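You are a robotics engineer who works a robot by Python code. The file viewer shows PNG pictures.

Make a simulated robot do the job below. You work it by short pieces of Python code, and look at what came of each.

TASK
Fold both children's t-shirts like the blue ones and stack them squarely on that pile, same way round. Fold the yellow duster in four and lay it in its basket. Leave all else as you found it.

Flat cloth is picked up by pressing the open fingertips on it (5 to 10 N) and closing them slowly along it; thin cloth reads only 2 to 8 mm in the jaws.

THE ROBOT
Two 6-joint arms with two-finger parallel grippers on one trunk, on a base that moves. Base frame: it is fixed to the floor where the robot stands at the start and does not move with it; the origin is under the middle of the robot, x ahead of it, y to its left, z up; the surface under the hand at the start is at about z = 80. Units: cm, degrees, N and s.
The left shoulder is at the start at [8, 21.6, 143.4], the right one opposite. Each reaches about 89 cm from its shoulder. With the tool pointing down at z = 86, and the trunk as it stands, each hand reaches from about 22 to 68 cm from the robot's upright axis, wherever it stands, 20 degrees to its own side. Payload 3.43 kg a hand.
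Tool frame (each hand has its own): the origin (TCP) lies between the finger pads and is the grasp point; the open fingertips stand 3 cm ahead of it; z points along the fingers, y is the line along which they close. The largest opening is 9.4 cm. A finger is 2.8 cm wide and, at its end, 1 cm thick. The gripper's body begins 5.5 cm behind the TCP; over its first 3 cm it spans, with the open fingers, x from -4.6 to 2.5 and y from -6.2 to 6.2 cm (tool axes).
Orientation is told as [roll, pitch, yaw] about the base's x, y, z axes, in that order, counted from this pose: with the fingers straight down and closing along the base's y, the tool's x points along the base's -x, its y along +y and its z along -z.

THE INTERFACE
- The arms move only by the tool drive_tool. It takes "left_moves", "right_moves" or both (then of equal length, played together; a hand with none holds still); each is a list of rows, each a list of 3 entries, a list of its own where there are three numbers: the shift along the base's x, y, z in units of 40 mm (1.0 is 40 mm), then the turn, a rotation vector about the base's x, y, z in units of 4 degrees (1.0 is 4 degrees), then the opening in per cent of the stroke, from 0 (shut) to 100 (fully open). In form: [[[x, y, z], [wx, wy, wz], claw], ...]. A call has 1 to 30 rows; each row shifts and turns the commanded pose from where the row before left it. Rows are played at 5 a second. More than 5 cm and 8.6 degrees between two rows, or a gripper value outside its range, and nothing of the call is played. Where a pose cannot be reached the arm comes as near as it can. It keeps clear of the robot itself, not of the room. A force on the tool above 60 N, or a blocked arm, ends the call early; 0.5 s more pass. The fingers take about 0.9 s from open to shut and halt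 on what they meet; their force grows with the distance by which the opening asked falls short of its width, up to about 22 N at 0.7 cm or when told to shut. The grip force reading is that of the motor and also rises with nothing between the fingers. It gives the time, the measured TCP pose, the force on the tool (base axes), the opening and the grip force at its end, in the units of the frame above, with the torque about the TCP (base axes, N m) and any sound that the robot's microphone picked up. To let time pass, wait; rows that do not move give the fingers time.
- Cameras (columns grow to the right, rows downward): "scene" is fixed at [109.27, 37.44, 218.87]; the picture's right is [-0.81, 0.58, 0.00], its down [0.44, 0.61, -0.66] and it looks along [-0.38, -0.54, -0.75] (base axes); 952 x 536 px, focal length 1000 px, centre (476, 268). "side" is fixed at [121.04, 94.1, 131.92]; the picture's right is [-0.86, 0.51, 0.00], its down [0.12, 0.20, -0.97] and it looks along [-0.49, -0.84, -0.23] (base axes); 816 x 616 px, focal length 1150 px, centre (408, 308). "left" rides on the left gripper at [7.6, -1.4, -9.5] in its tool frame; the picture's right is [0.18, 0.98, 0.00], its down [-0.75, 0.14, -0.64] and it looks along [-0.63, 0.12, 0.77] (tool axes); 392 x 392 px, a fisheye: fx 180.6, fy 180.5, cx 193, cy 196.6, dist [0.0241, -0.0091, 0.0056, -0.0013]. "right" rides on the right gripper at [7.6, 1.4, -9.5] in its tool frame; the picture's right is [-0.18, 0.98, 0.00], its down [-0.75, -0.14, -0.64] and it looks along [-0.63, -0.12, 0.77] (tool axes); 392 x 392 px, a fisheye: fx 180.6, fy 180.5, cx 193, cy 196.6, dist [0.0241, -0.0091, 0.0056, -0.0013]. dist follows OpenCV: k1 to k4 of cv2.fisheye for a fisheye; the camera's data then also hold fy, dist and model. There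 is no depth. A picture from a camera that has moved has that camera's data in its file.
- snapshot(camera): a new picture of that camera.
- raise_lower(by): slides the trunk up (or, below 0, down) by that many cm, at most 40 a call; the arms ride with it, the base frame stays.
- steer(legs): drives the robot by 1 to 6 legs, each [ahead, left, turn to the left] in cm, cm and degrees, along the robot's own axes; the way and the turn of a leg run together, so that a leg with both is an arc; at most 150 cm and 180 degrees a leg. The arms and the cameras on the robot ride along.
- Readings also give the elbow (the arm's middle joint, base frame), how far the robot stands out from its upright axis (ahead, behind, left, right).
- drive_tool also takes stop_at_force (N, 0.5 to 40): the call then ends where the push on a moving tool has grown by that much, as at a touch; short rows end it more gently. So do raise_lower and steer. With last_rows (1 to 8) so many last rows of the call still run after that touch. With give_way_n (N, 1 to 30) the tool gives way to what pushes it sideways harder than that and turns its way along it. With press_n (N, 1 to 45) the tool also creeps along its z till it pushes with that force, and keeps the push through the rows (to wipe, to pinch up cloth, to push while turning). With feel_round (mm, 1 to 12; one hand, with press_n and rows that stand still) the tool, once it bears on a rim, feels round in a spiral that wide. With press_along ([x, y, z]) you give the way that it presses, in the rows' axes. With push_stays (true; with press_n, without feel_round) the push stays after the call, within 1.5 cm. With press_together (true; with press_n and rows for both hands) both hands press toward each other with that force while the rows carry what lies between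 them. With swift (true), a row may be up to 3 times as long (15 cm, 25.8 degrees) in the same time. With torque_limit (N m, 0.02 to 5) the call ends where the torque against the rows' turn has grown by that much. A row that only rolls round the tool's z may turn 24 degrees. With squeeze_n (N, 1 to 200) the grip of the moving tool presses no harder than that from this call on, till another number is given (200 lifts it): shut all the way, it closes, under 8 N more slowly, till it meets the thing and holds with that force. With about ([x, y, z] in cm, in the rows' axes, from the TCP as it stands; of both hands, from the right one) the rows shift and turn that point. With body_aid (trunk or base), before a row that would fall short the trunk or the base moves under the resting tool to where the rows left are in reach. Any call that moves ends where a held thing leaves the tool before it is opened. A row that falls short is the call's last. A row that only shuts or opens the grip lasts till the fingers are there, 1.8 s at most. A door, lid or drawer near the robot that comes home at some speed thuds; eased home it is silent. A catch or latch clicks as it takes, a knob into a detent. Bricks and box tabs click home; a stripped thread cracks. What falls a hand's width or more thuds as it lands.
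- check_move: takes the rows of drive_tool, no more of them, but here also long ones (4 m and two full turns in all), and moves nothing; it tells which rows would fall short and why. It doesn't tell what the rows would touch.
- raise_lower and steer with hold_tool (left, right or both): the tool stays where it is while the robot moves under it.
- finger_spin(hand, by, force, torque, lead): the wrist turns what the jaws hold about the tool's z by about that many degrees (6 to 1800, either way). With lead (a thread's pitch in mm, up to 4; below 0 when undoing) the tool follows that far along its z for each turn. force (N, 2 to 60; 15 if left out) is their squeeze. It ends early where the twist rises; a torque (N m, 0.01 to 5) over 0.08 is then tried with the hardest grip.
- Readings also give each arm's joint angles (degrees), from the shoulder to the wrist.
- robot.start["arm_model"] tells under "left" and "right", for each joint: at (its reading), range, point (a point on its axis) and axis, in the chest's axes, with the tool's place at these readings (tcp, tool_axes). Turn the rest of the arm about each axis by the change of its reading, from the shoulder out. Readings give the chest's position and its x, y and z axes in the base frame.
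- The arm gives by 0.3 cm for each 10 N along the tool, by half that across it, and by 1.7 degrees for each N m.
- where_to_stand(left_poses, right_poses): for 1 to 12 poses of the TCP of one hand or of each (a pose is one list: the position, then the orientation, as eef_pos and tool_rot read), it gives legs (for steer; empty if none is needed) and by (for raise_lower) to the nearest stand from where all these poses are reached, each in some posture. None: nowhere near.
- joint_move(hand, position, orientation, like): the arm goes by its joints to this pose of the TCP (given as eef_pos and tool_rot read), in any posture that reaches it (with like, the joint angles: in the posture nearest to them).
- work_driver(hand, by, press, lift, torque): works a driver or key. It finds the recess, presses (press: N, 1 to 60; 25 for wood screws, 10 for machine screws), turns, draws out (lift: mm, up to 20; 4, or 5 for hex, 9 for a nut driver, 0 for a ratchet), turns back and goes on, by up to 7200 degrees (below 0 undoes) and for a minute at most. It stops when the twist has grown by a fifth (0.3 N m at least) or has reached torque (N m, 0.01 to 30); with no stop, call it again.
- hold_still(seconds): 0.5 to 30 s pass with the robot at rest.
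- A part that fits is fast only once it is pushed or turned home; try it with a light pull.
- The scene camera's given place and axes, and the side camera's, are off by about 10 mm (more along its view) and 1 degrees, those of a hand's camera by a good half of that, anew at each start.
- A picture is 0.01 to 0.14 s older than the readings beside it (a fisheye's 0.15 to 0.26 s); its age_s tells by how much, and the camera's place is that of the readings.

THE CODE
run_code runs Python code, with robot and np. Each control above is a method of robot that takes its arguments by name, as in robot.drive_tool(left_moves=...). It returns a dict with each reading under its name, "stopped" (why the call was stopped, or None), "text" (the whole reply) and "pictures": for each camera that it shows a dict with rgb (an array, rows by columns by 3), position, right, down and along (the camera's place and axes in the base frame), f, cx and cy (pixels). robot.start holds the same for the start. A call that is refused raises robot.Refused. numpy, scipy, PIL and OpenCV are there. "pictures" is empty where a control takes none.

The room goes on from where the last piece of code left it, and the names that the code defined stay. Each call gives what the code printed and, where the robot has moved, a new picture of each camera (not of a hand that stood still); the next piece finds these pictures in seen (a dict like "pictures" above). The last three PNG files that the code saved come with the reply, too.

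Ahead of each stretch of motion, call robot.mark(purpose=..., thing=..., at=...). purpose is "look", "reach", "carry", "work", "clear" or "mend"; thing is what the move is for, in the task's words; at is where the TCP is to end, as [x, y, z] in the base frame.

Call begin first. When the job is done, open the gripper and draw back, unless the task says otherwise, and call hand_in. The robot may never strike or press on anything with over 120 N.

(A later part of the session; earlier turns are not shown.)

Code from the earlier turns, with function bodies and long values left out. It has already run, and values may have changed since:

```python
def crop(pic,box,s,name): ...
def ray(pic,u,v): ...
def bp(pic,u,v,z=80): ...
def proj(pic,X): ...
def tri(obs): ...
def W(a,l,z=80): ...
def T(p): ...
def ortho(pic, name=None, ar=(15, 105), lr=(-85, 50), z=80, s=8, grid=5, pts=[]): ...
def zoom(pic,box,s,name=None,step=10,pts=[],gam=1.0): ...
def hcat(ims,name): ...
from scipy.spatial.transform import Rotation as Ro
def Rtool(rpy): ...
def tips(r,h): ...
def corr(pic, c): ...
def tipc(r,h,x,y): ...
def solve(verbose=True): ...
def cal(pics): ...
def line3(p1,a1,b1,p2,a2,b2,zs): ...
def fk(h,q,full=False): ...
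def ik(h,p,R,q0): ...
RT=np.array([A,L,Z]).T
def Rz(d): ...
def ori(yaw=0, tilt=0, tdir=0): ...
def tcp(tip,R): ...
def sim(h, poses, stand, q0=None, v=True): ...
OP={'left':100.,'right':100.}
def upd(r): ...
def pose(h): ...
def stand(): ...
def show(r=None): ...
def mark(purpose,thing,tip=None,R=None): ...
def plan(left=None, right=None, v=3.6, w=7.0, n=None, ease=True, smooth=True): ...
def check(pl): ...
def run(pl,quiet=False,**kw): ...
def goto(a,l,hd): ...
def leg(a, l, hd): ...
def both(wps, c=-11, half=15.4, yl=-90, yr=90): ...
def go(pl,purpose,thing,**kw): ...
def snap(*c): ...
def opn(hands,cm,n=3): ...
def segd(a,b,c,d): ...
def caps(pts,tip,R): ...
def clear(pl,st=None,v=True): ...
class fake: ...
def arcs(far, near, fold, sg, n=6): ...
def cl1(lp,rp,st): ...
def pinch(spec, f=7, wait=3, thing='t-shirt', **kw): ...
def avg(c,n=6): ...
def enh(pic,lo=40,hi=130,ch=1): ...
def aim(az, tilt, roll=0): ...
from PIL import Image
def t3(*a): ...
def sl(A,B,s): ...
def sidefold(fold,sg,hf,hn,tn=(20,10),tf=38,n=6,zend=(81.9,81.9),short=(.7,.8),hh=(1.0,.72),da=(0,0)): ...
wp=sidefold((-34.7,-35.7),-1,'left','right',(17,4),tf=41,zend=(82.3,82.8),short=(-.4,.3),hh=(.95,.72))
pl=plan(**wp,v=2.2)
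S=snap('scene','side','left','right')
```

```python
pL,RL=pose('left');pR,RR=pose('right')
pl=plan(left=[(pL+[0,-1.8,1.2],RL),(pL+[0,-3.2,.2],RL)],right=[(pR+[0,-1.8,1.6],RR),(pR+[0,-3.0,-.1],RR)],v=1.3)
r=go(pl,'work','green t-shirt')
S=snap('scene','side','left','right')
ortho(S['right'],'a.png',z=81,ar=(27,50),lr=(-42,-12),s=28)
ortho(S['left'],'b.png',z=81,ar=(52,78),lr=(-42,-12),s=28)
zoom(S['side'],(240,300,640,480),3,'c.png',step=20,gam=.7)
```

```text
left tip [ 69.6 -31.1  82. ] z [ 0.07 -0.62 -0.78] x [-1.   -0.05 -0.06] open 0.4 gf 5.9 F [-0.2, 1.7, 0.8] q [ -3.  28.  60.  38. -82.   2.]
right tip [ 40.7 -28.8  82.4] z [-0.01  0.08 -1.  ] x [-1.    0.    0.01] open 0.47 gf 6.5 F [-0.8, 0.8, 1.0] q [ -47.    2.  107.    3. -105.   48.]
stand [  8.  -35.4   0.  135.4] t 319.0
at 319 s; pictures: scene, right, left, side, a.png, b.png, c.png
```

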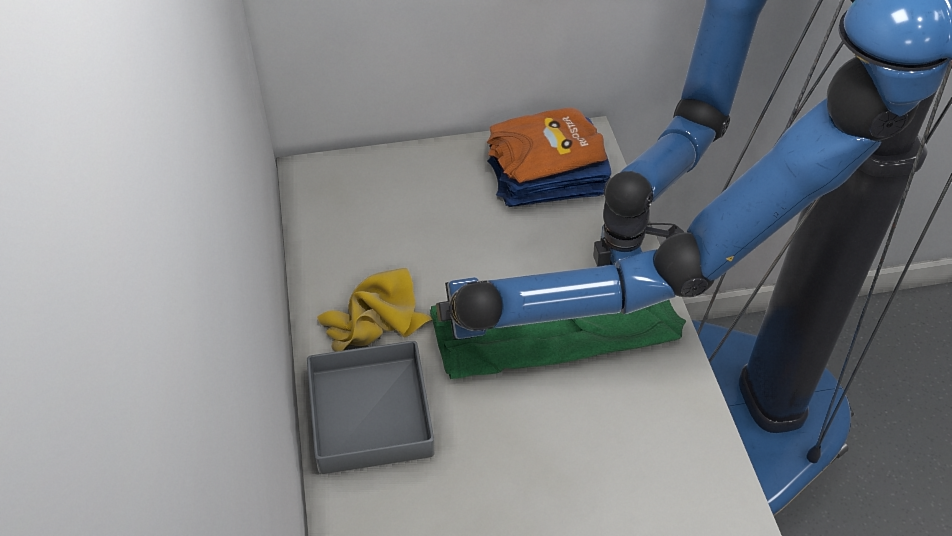

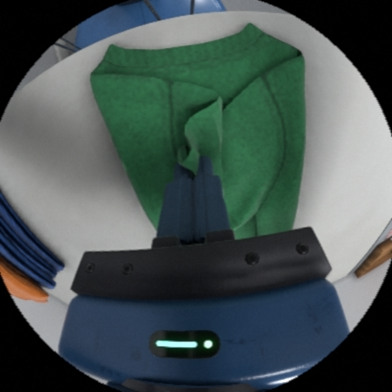

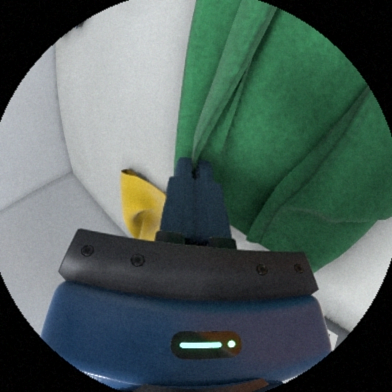

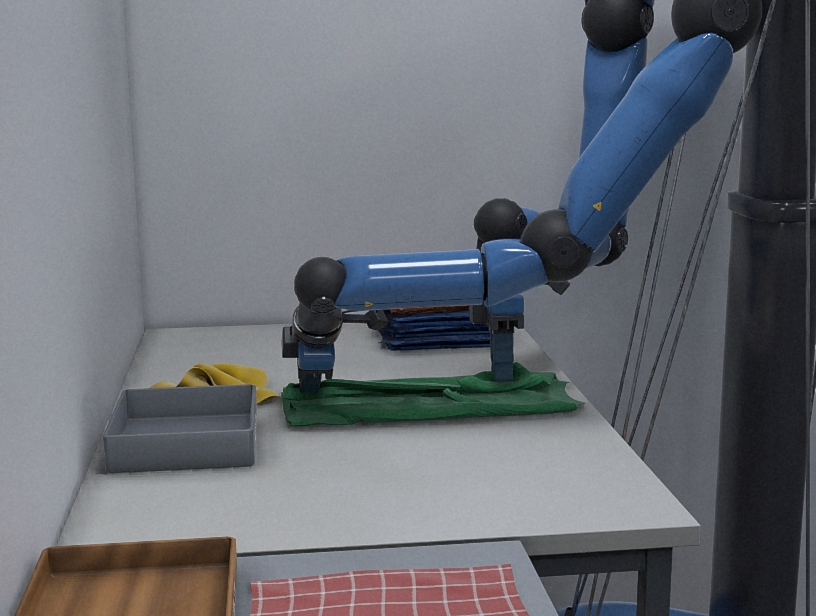

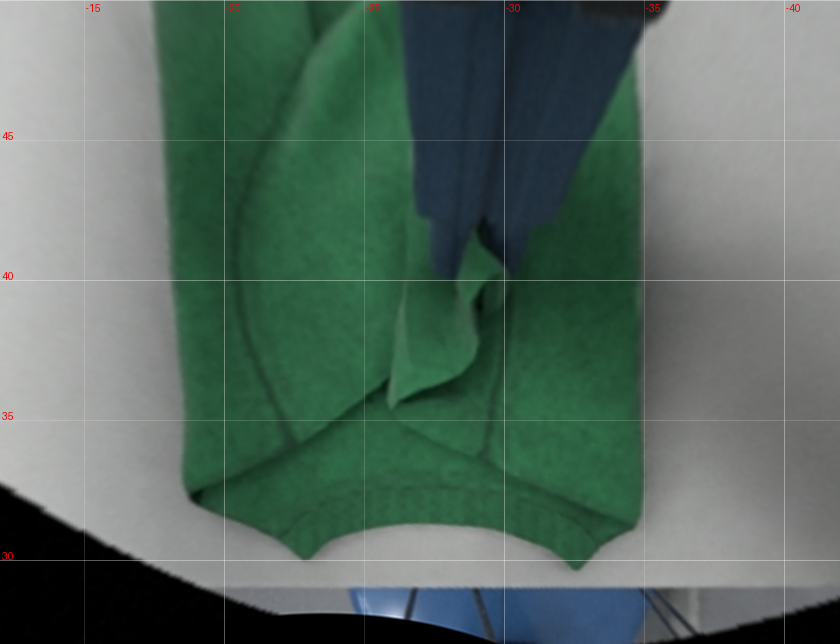

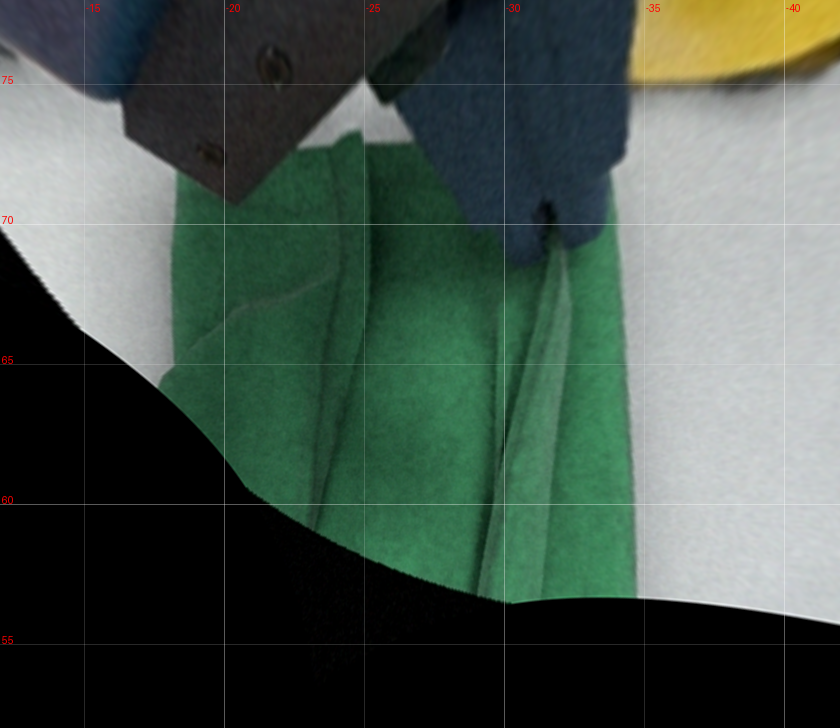

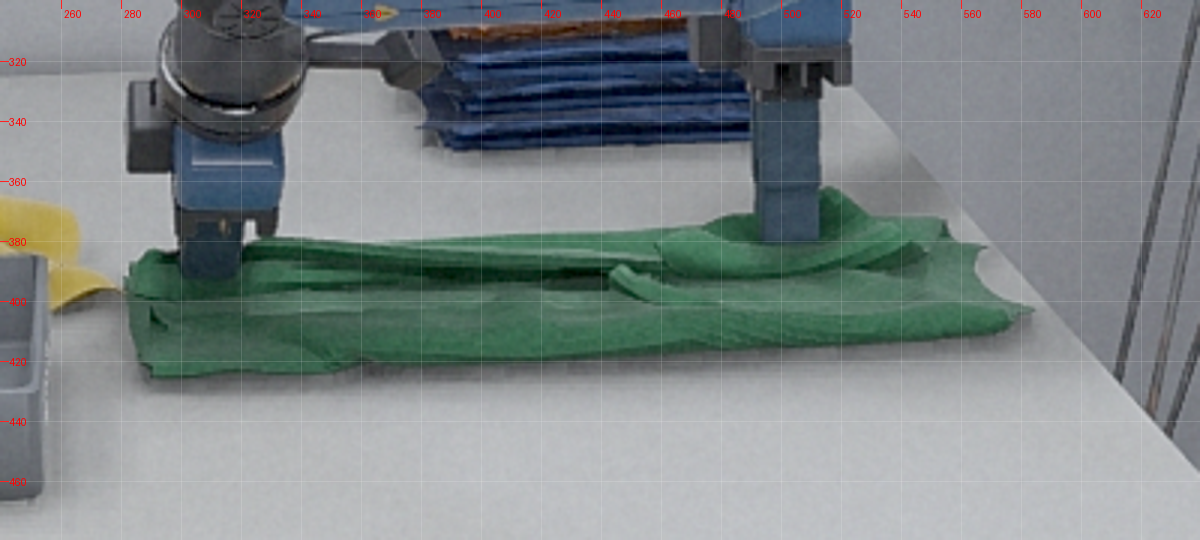

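```python
pL,RL=pose('left');pR,RR=pose('right')
def lean(t):return Ro.from_rotvec([np.radians(-t),0,0]).as_matrix()@ori(0,4,0)
wl=[((69.6,l,z),lean(t)) for l,z,t in[(-32.7,85.2,30),(-36,86.3,20),(-39.4,83.8,8),(-37,84.7,17),(-33.8,84.3,28),(-31.1,82.0,38)]]
wr=[((40.7,l,z),ori(0,t,90)) for l,z,t in[(-31.5,87,12),(-37,89.8,16),(-42.8,86,12),(-38,86.6,15),(-32.5,85.7,12),(-28.8,82.5,4)]]
pl=plan(left=wl,right=wr,v=2.2);clear(pl)
r=go(pl,'mend','green t-shirt')
S=snap('scene','side','left','right')
ortho(S['right'],'a.png',z=81,ar=(27,50),lr=(-42,-12),s=28)
ortho(S['left'],'b.png',z=81,ar=(52,78),lr=(-42,-12),s=28)
zoom(S['side'],(240,300,640,480),3,'c.png',step=20,gam=.7)
```

```text
clear [7, 7, 7, 7, 7, 8, 8, 9, 10, 11, 11, 10, 9, 8, 8, 7, 7, 7]
left err max 0.0 dq max [3. 2. 5. 5. 2. 4.] end q [ -3.  28.  60.  38. -83.   1.]
right err max 0.0 dq max [4. 3. 5. 3. 2. 4.] end q [ -47.    2.  106.    3. -106.   48.]
left tip [ 69.6 -31.1  82.1] z [ 0.07 -0.61 -0.79] x [-1.   -0.04 -0.05] open 0.4 gf 6.0 F [-0.3, -0.7, 0.4] q [ -3.  28.  60.  38. -83.   1.]
right tip [ 40.7 -28.8  82.5] z [ 0.    0.06 -1.  ] x [-1. -0. -0.] open 0.47 gf 6.5 F [-1.3, 0.0, 1.1] q [ -47.    2.  106.    2. -106.   48.]
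stand [  8.  -35.5   0.  135.4] t 323.2
at 323 s; pictures: scene, side, a.png, b.png, c.png
```

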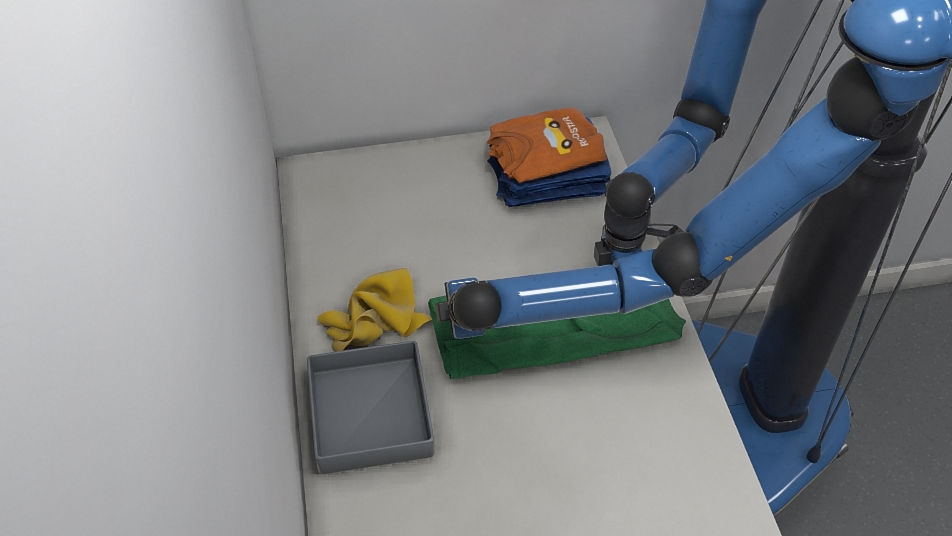

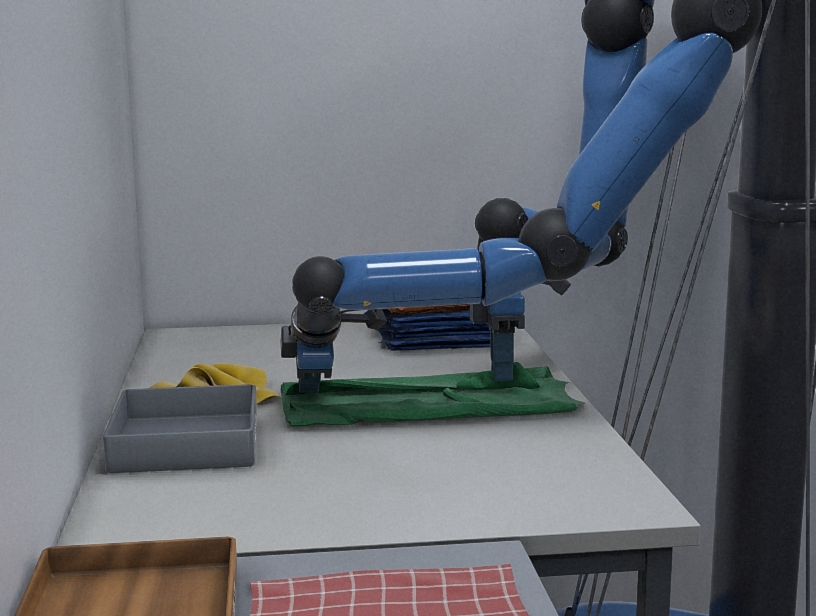

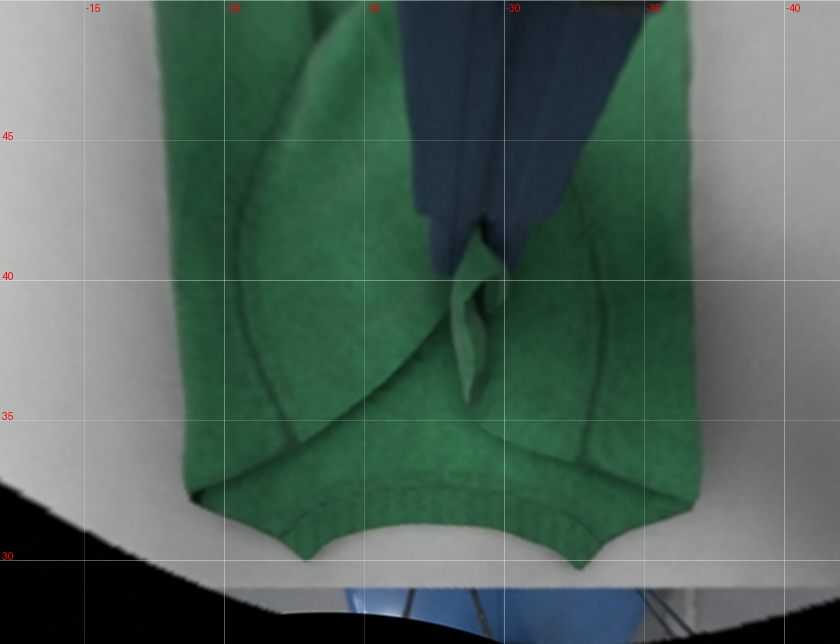

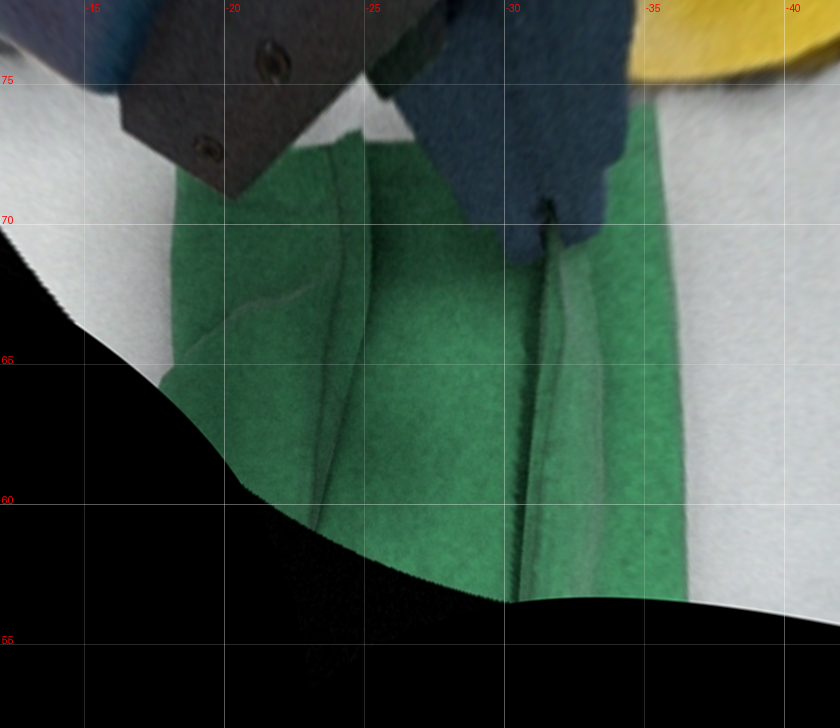

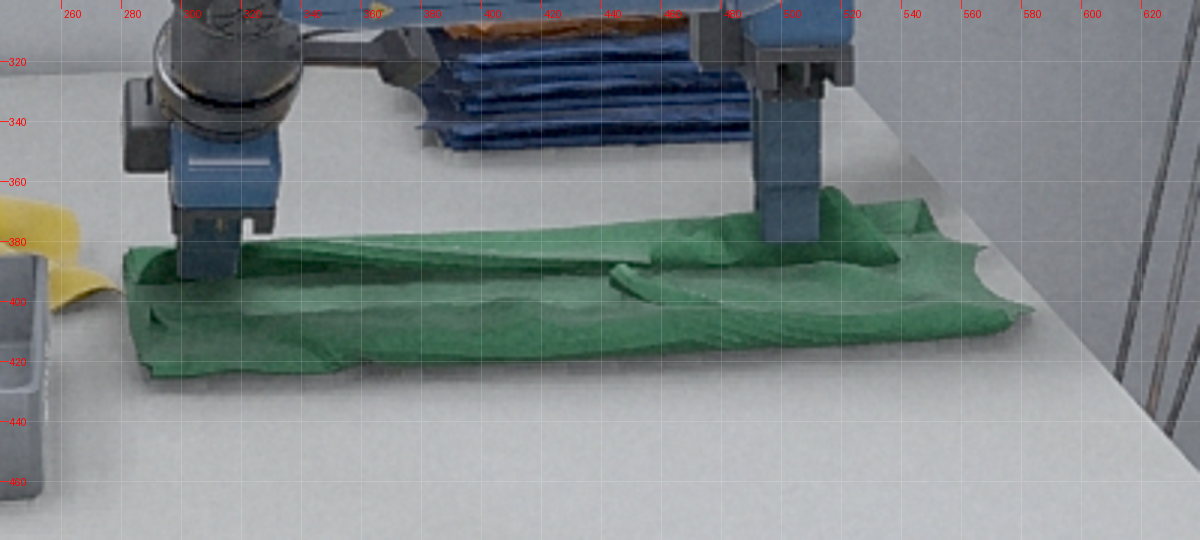

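```python
pL,RL=pose('left');pR,RR=pose('right')
mv={}
for h,d0,d in(('left',[0,1.1,0],[0,0,.3]),('right',[0,1.0,-.2],[0,1.1,0])):
    d=list(map(float,RT@np.array(d)/4/2));d0=list(map(float,RT@np.array(d0)/4/2));Z=[0,0,0]
    mv[h+'_moves']=[[d0,Z,0.],[d0,Z,0.],[Z,Z,12.],[d,Z,24.],[d,Z,24.]];OP[h]=24.
mark('work','green t-shirt',pL+[0,1.1,.3],RL);upd(robot.drive_tool(**mv))
pL,RL=pose('left');pR,RR=pose('right')
pl=plan(right=[(pR+[0,2.4,0],ori(0,8,90)),(pR+[0,4.6,.1],ori(0,13,85)),(pR+[0,4.2,3.6],ori(10,13,70)),((37,-31,87),ori(45,12,25),3.6),((33.5,-35,86.5),ori(75,10,0),4),((32.2,-34.6,85),ori(90,5,0),4)],
        left=[(pL+[0,2.4,.3],RL),(pL+[0,5,1.8],RL),((67,-19,87),ori(-10,28,-70)),((55,-14,88),ori(-40,16,-35),3.6),((40,-17,87),ori(-75,12,-10),4),((32.4,-20.6,85),ori(-90,5,0),4)],v=3);clear(pl);check(pl)
```

```text
clear [5, 5, 5, 6, 5, 4, 4, 5, 6, 8, 9, 10, 11, 12, 11, 10, 9, 7, 6, 5, 4]
left err max 0.0 dq max [6. 5. 8. 4. 4. 6.] end q [ -25.  -31.  138.   -2. -103.  -65.]
right err max 0.0 dq max [1. 3. 4. 2. 4. 7.] end q [ -58.  -12.  126.   -4. -111.  -34.]
20 rows: every row is in reach
at 325 s; pictures: scene, right, left, side
```

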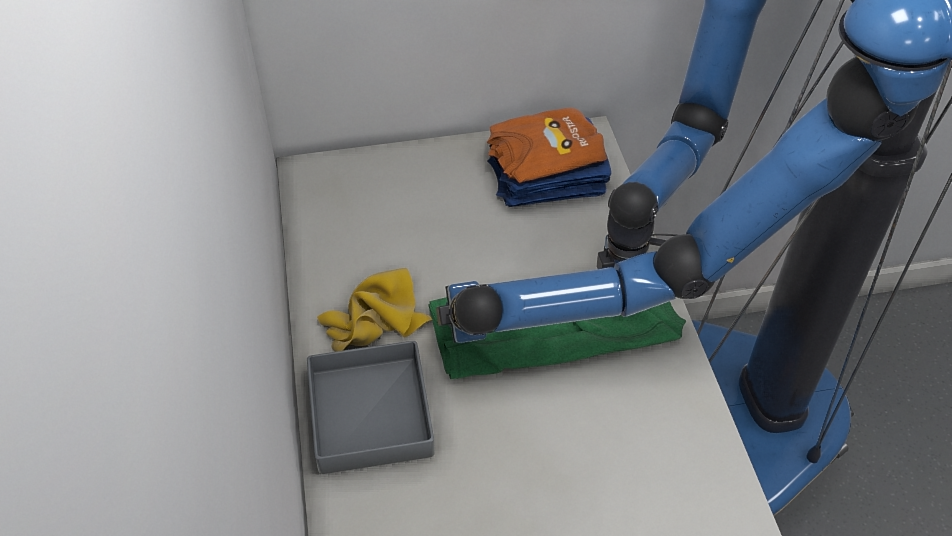

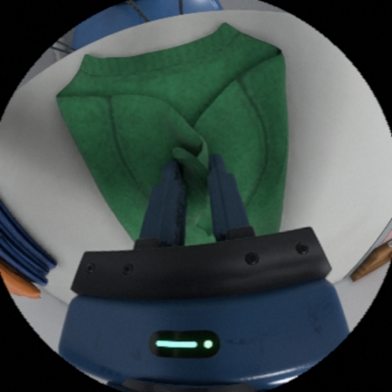

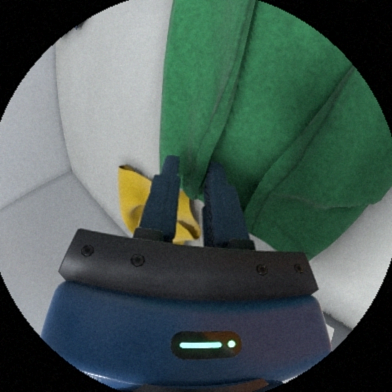

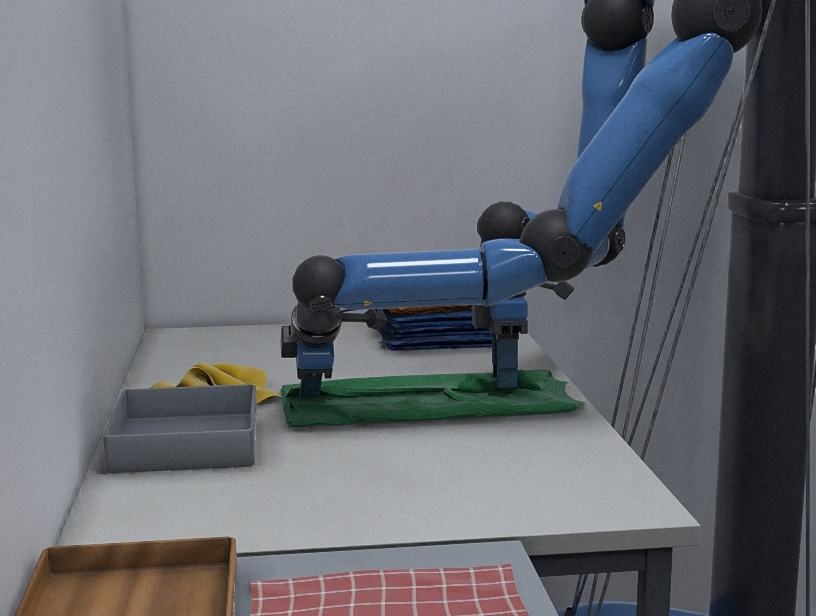

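```python
r=go(pl,'reach','green t-shirt')
S=snap('scene','side','left','right')
ortho(S['scene'],'a.png',z=81,ar=(24,80),lr=(-50,-6),s=16)
zoom(S['side'],(240,300,640,480),3,'b.png',step=20,gam=.7)
hcat([zoom(S['left'],(20,0,370,260),2.3,None,step=20,gam=.7),zoom(S['right'],(20,0,370,260),2.3,None,step=20,gam=.7)],'c.png')
```

```text
left tip [ 32.4 -20.6  85. ] z [ 0.09 -0.   -1.  ] x [ 0.  1. -0.] open 3.94 gf 0.0 F [2.1, 0.1, 0.6] q [ -25.  -31.  138.   -2. -103.  -66.]
right tip [ 32.2 -34.6  85. ] z [ 0.08  0.   -1.  ] x [-0.   -1.   -0.01] open 3.97 gf 0.0 F [-0.5, -0.1, 0.8] q [ -58.  -12.  126.   -4. -110.  -34.]
stand [  8.  -35.5   0.  135.4] t 329.6
Traceback (most recent call last):
  File "code117", line 3, in <module>
    ortho(S['scene'],'a.png',z=81,ar=(24,80),lr=(-50,-6),s=16)
    ~~~~~^^^^^^^^^^^^^^^^^^^^^^^^^^^^^^^^^^^^^^^^^^^^^^^^^^^^^
  File "code3", line 11, in ortho
    X=AA[...,None]*A+LL[...,None]*L+z*Z
      ~~~~~~~~~~~~~~~~~~~~~~~~~~~~~^~~~
ValueError: operands could not be broadcast together with shapes (896,704,3) (243,)
at 330 s; pictures: scene, right, left, side
```

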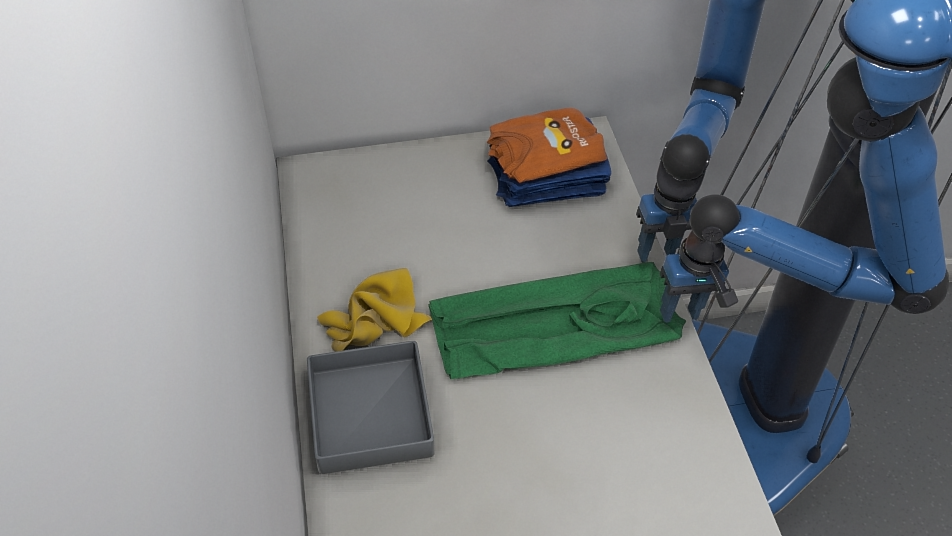

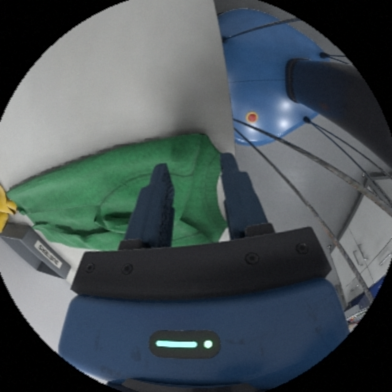

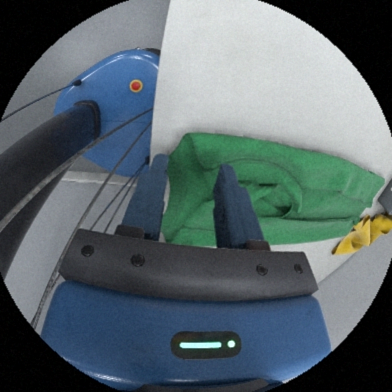

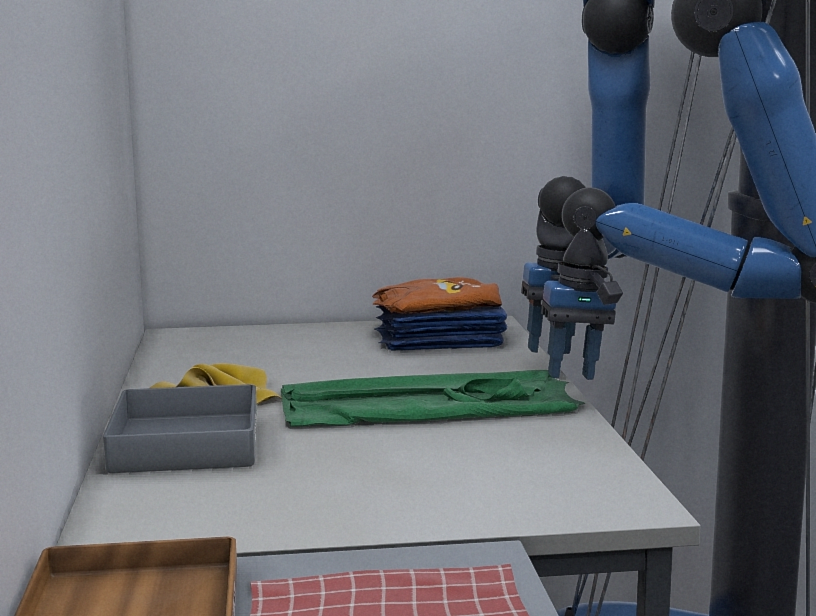

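```python
Z=np.array([0,0,1.])
ortho(S['scene'],'a.png',z=81,ar=(24,80),lr=(-50,-6),s=16)
zoom(S['side'],(240,300,640,480),3,'b.png',step=20,gam=.7)
ortho(S['left'],'c1.png',z=80.7,ar=(26,46),lr=(-40,-14),s=28);ortho(S['right'],'c2.png',z=80.7,ar=(26,46),lr=(-40,-14),s=28)
hcat([Image.open('c1.png'),Image.open('c2.png')],'c.png');import os;os.remove('c1.png');os.remove('c2.png')
```

```text
at 330 s; pictures: a.png, b.png, c.png
```

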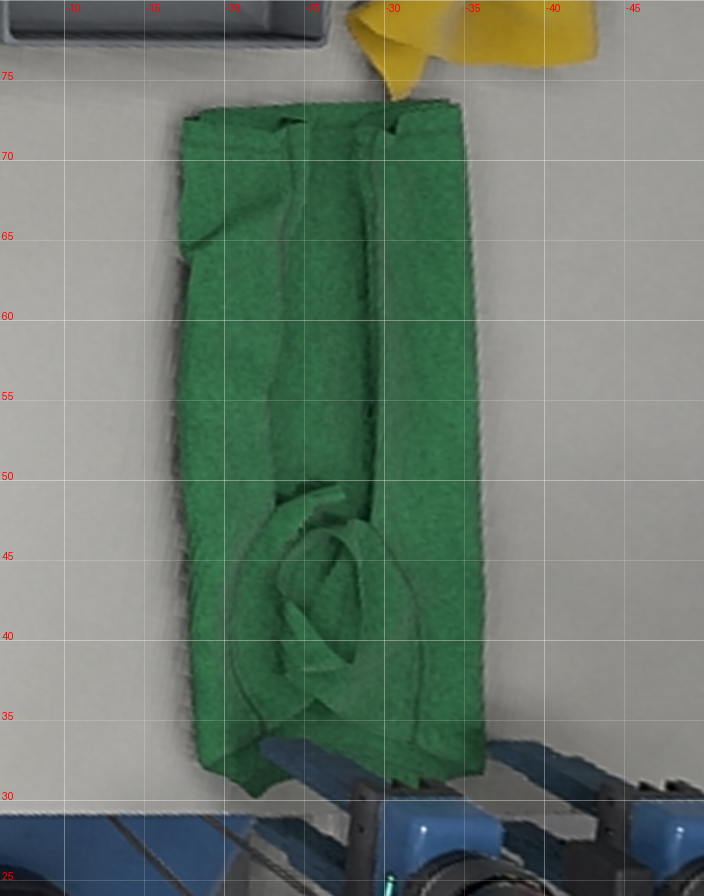

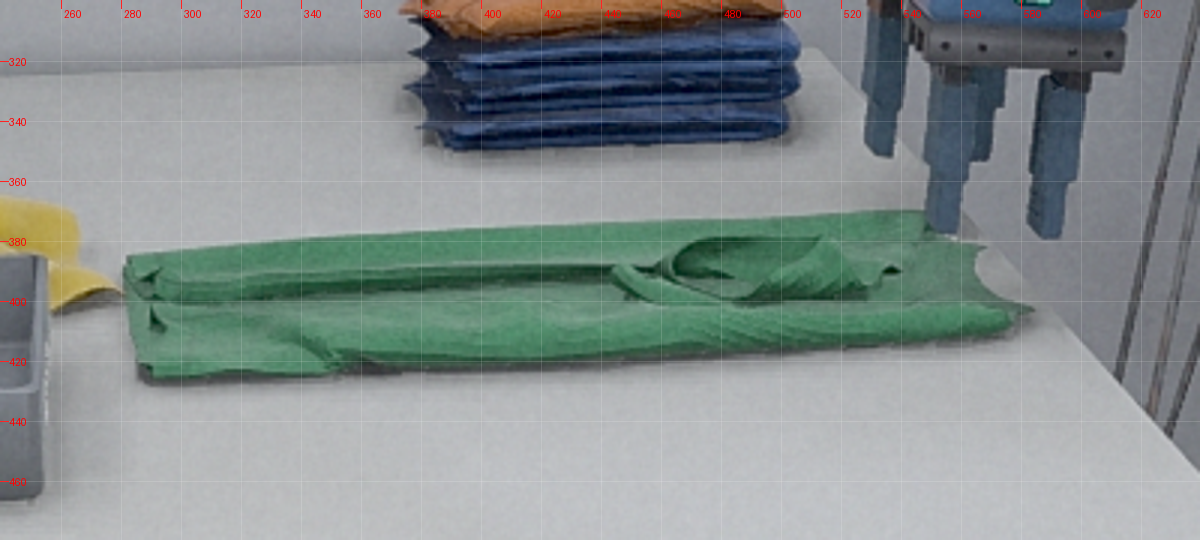

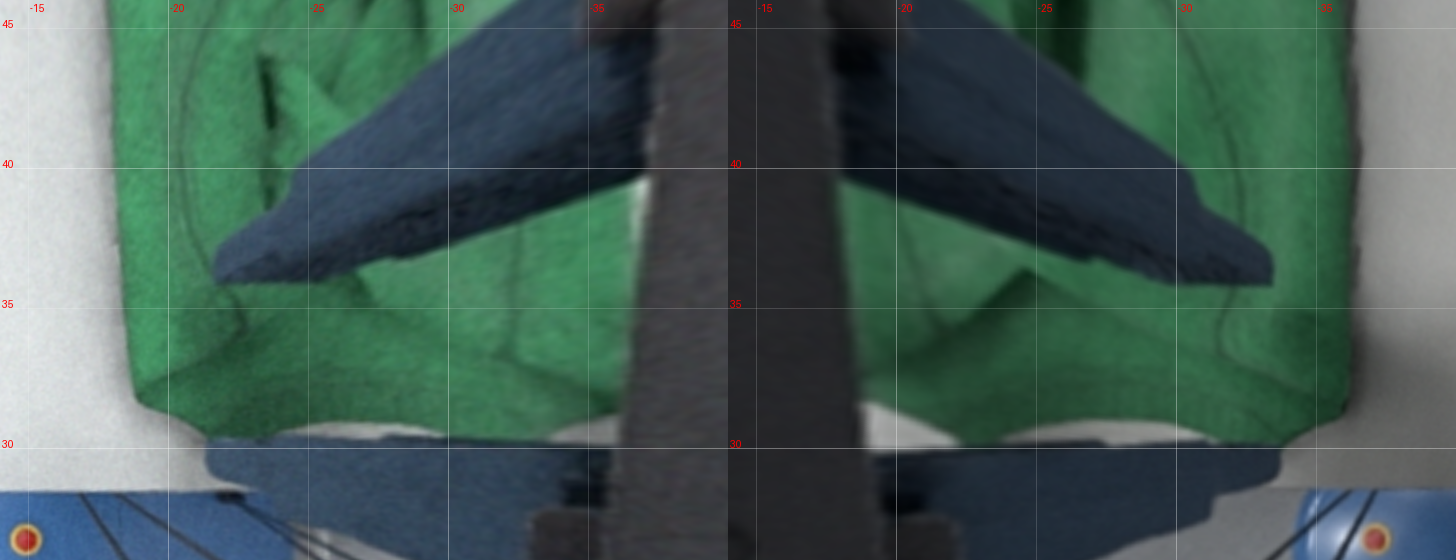

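```python
pl=plan(left=[((32.15,-20.3,83),ori(-90,3,0),4.2)],right=[((31.9,-34.6,83),ori(90,3,0),4.2)],n=2,ease=False);go(pl,'reach','green t-shirt',quiet=True)
r=pinch({'left':((0,0,-2.3),(1.9,0,0)),'right':((0,0,-2.3),(1.9,0,0))},thing='green t-shirt')
S=snap('scene','side','left','right')
hcat([zoom(S['left'],(90,70,310,250),3.5,None,step=20,gam=.7),zoom(S['right'],(90,70,310,250),3.5,None,step=20,gam=.7)],'a.png')
zoom(S['side'],(440,320,640,440),5,'b.png',step=20,gam=.7)
pL,RL=pose('left');pR,RR=pose('right');c=(pL[1]+pR[1])/2;hf=(pL[1]-pR[1])/2
def halfw(wps,dl=0.):
    d=(pL[0]-pR[0])/2
    return dict(left=[((a+d*(1-2*s),pL[1]+dl*s,z),ori(-90,t)) for (a,z,t),s in zip(wps,np.linspace(.1,1,len(wps)))],right=[((a-d*(1-2*s),pR[1]+dl*s,z),ori(90,t)) for (a,z,t),s in zip(wps,np.linspace(.1,1,len(wps)))])
HW=[(35.5,84.5,7),(40.5,89.3,15),(46.5,92.5,22),(53,93.5,22),(60,91.3,12),(66,87,1),(69,83.5,-5)]
pl=plan(**halfw(HW,.9),v=3);clear(pl);check(pl)
```

```text
left tip [ 34.  -20.3  80.4] z [ 0.06 -0.01 -1.  ] x [ 0.    1.   -0.01] open 0.65 gf 7.8 F [-2.1, 1.0, 6.8] q [-21. -28. 129.  -1. -97. -70.]
right tip [ 33.8 -34.6  80.5] z [ 0.05 -0.   -1.  ] x [ 0. -1.  0.] open 0.22 gf 21.8 F [-2.0, 1.2, 6.4] q [ -54.  -12.  117.   -2. -104.  -37.]
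stand [  7.9 -35.5   0.  135.4] t 338.5
clear [5, 5, 5, 5, 5, 5, 5, 5, 5, 5, 5, 5, 5, 5, 5, 5, 5, 5]
left err max 0.0 dq max [ 2.  6. 12.  1.  3.  2.] end q [  -6.   34.   61.    1. -101.  -84.]
right err max 0.0 dq max [ 3.  6. 14.  3.  5.  3.] end q [-23.  46.  40.   2. -90. -67.]
17 rows: every row is in reach
at 339 s; pictures: scene, right, left, side, a.png, b.png
```

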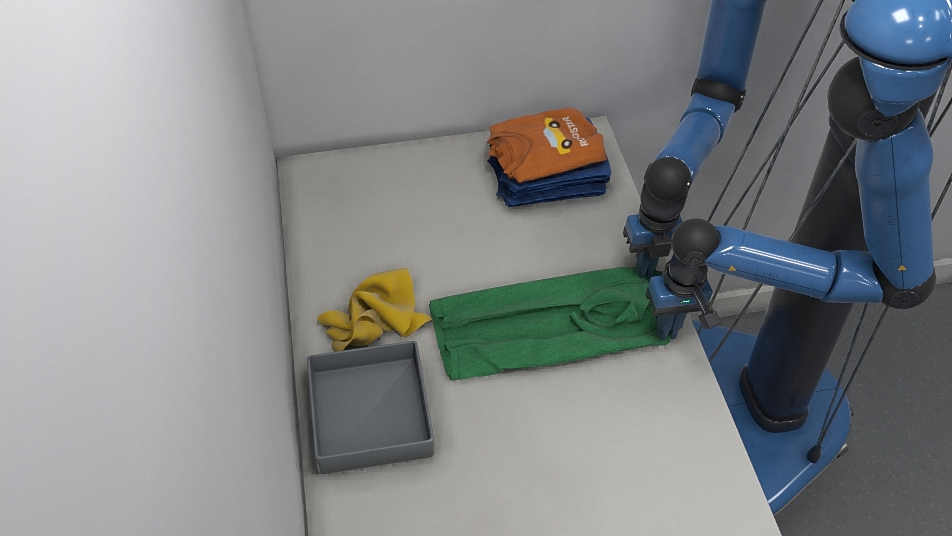

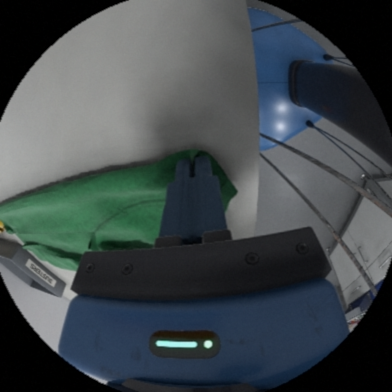

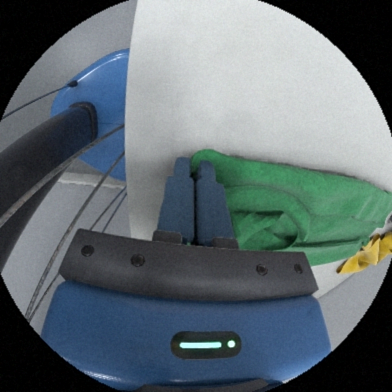

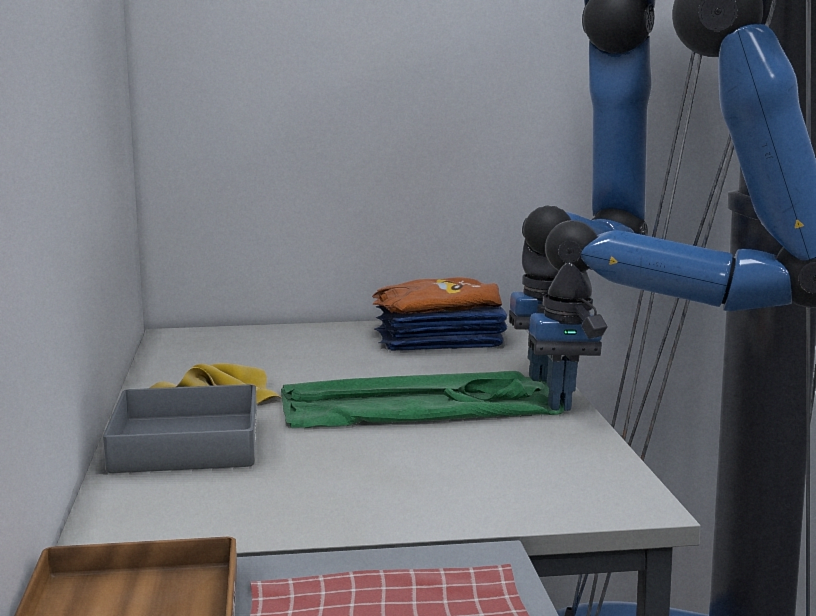

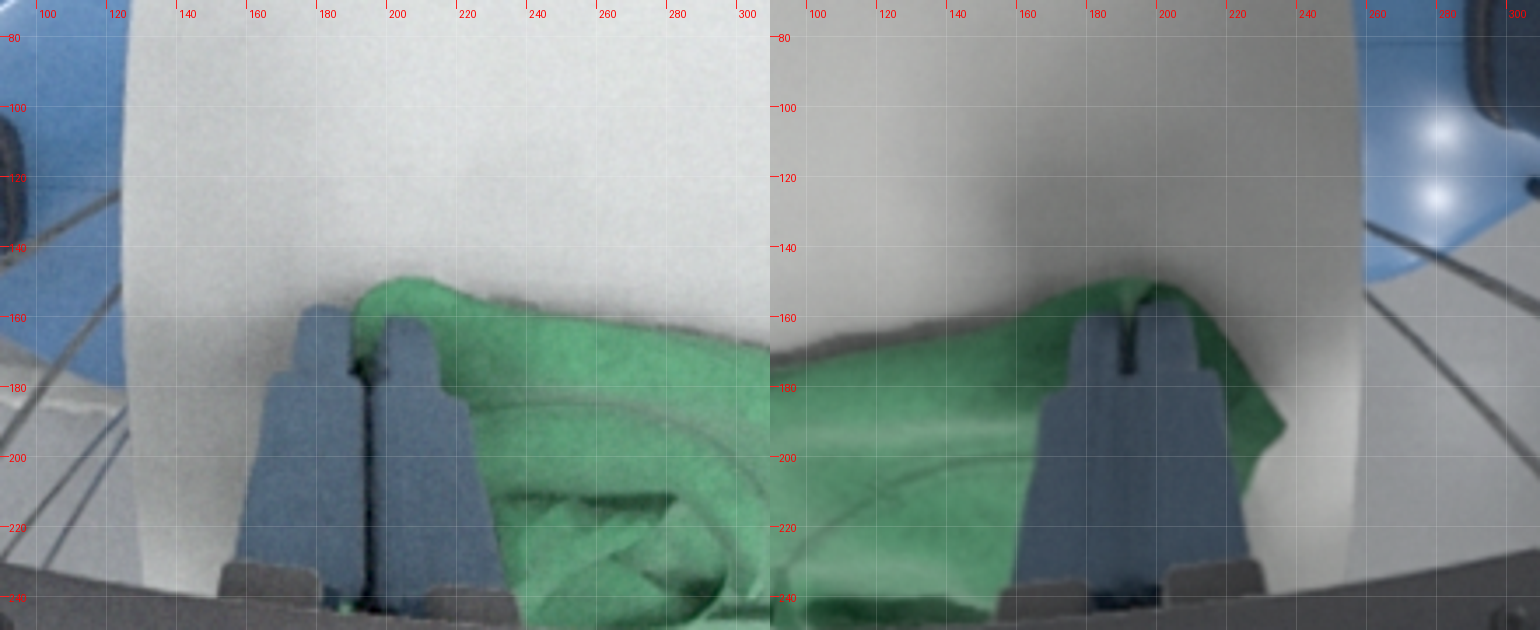

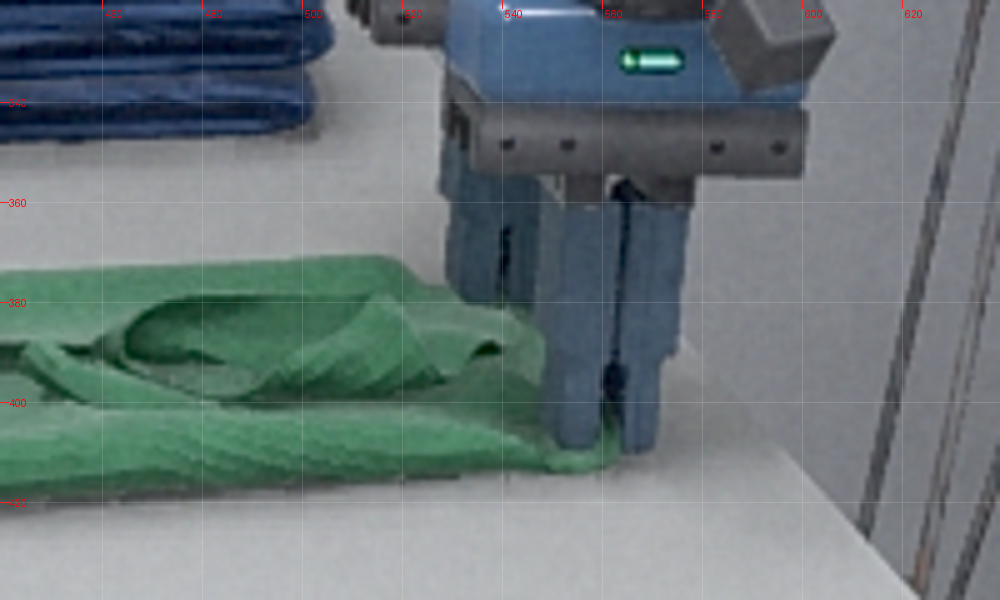

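```python
pR,RR=pose('right');R2=ori(90,8.5,20)
pl=plan(right=[(pR+[-.3,0,1.0],RR,1.6),((31.7,-34.7,82.6),R2,4.6)],n=5,ease=False);clear(pl)
r=go(pl,'mend','green t-shirt')
S=snap('scene','side','right')
zoom(S['right'],(90,70,310,250),4,'a.png',step=20,gam=.7)
ortho(S['right'],'b.png',z=80.4,ar=(26,42),lr=(-40,-26),s=40)
zoom(S['side'],(440,320,640,440),5,'c.png',step=20,gam=.7)
```

```text
clear [5, 5, 5, 5, 5, 6]
left err max 0.0 dq max [0. 0. 0. 0. 0. 0.] end q [-21. -28. 129.  -1. -97. -70.]
right err max 0.0 dq max [2. 2. 2. 1. 2. 2.] end q [ -59.  -17.  124.   -5. -101.  -32.]
left tip [ 34.  -20.3  80.4] z [ 0.06 -0.01 -1.  ] x [ 0.    1.   -0.01] open 0.65 gf 8.3 F [-2.1, 1.0, 7.2] q [-21. -28. 129.  -1. -97. -70.]
right tip [ 31.7 -34.7  82.4] z [ 0.14  0.05 -0.99] x [-0.   -1.   -0.05] open 4.62 gf 0.1 F [-0.1, 0.5, 1.3] q [ -60.  -17.  124.   -6. -101.  -32.]
stand [  7.9 -35.5   0.  135.4] t 340.0
at 340 s; pictures: scene, right, side, a.png, b.png, c.png
```

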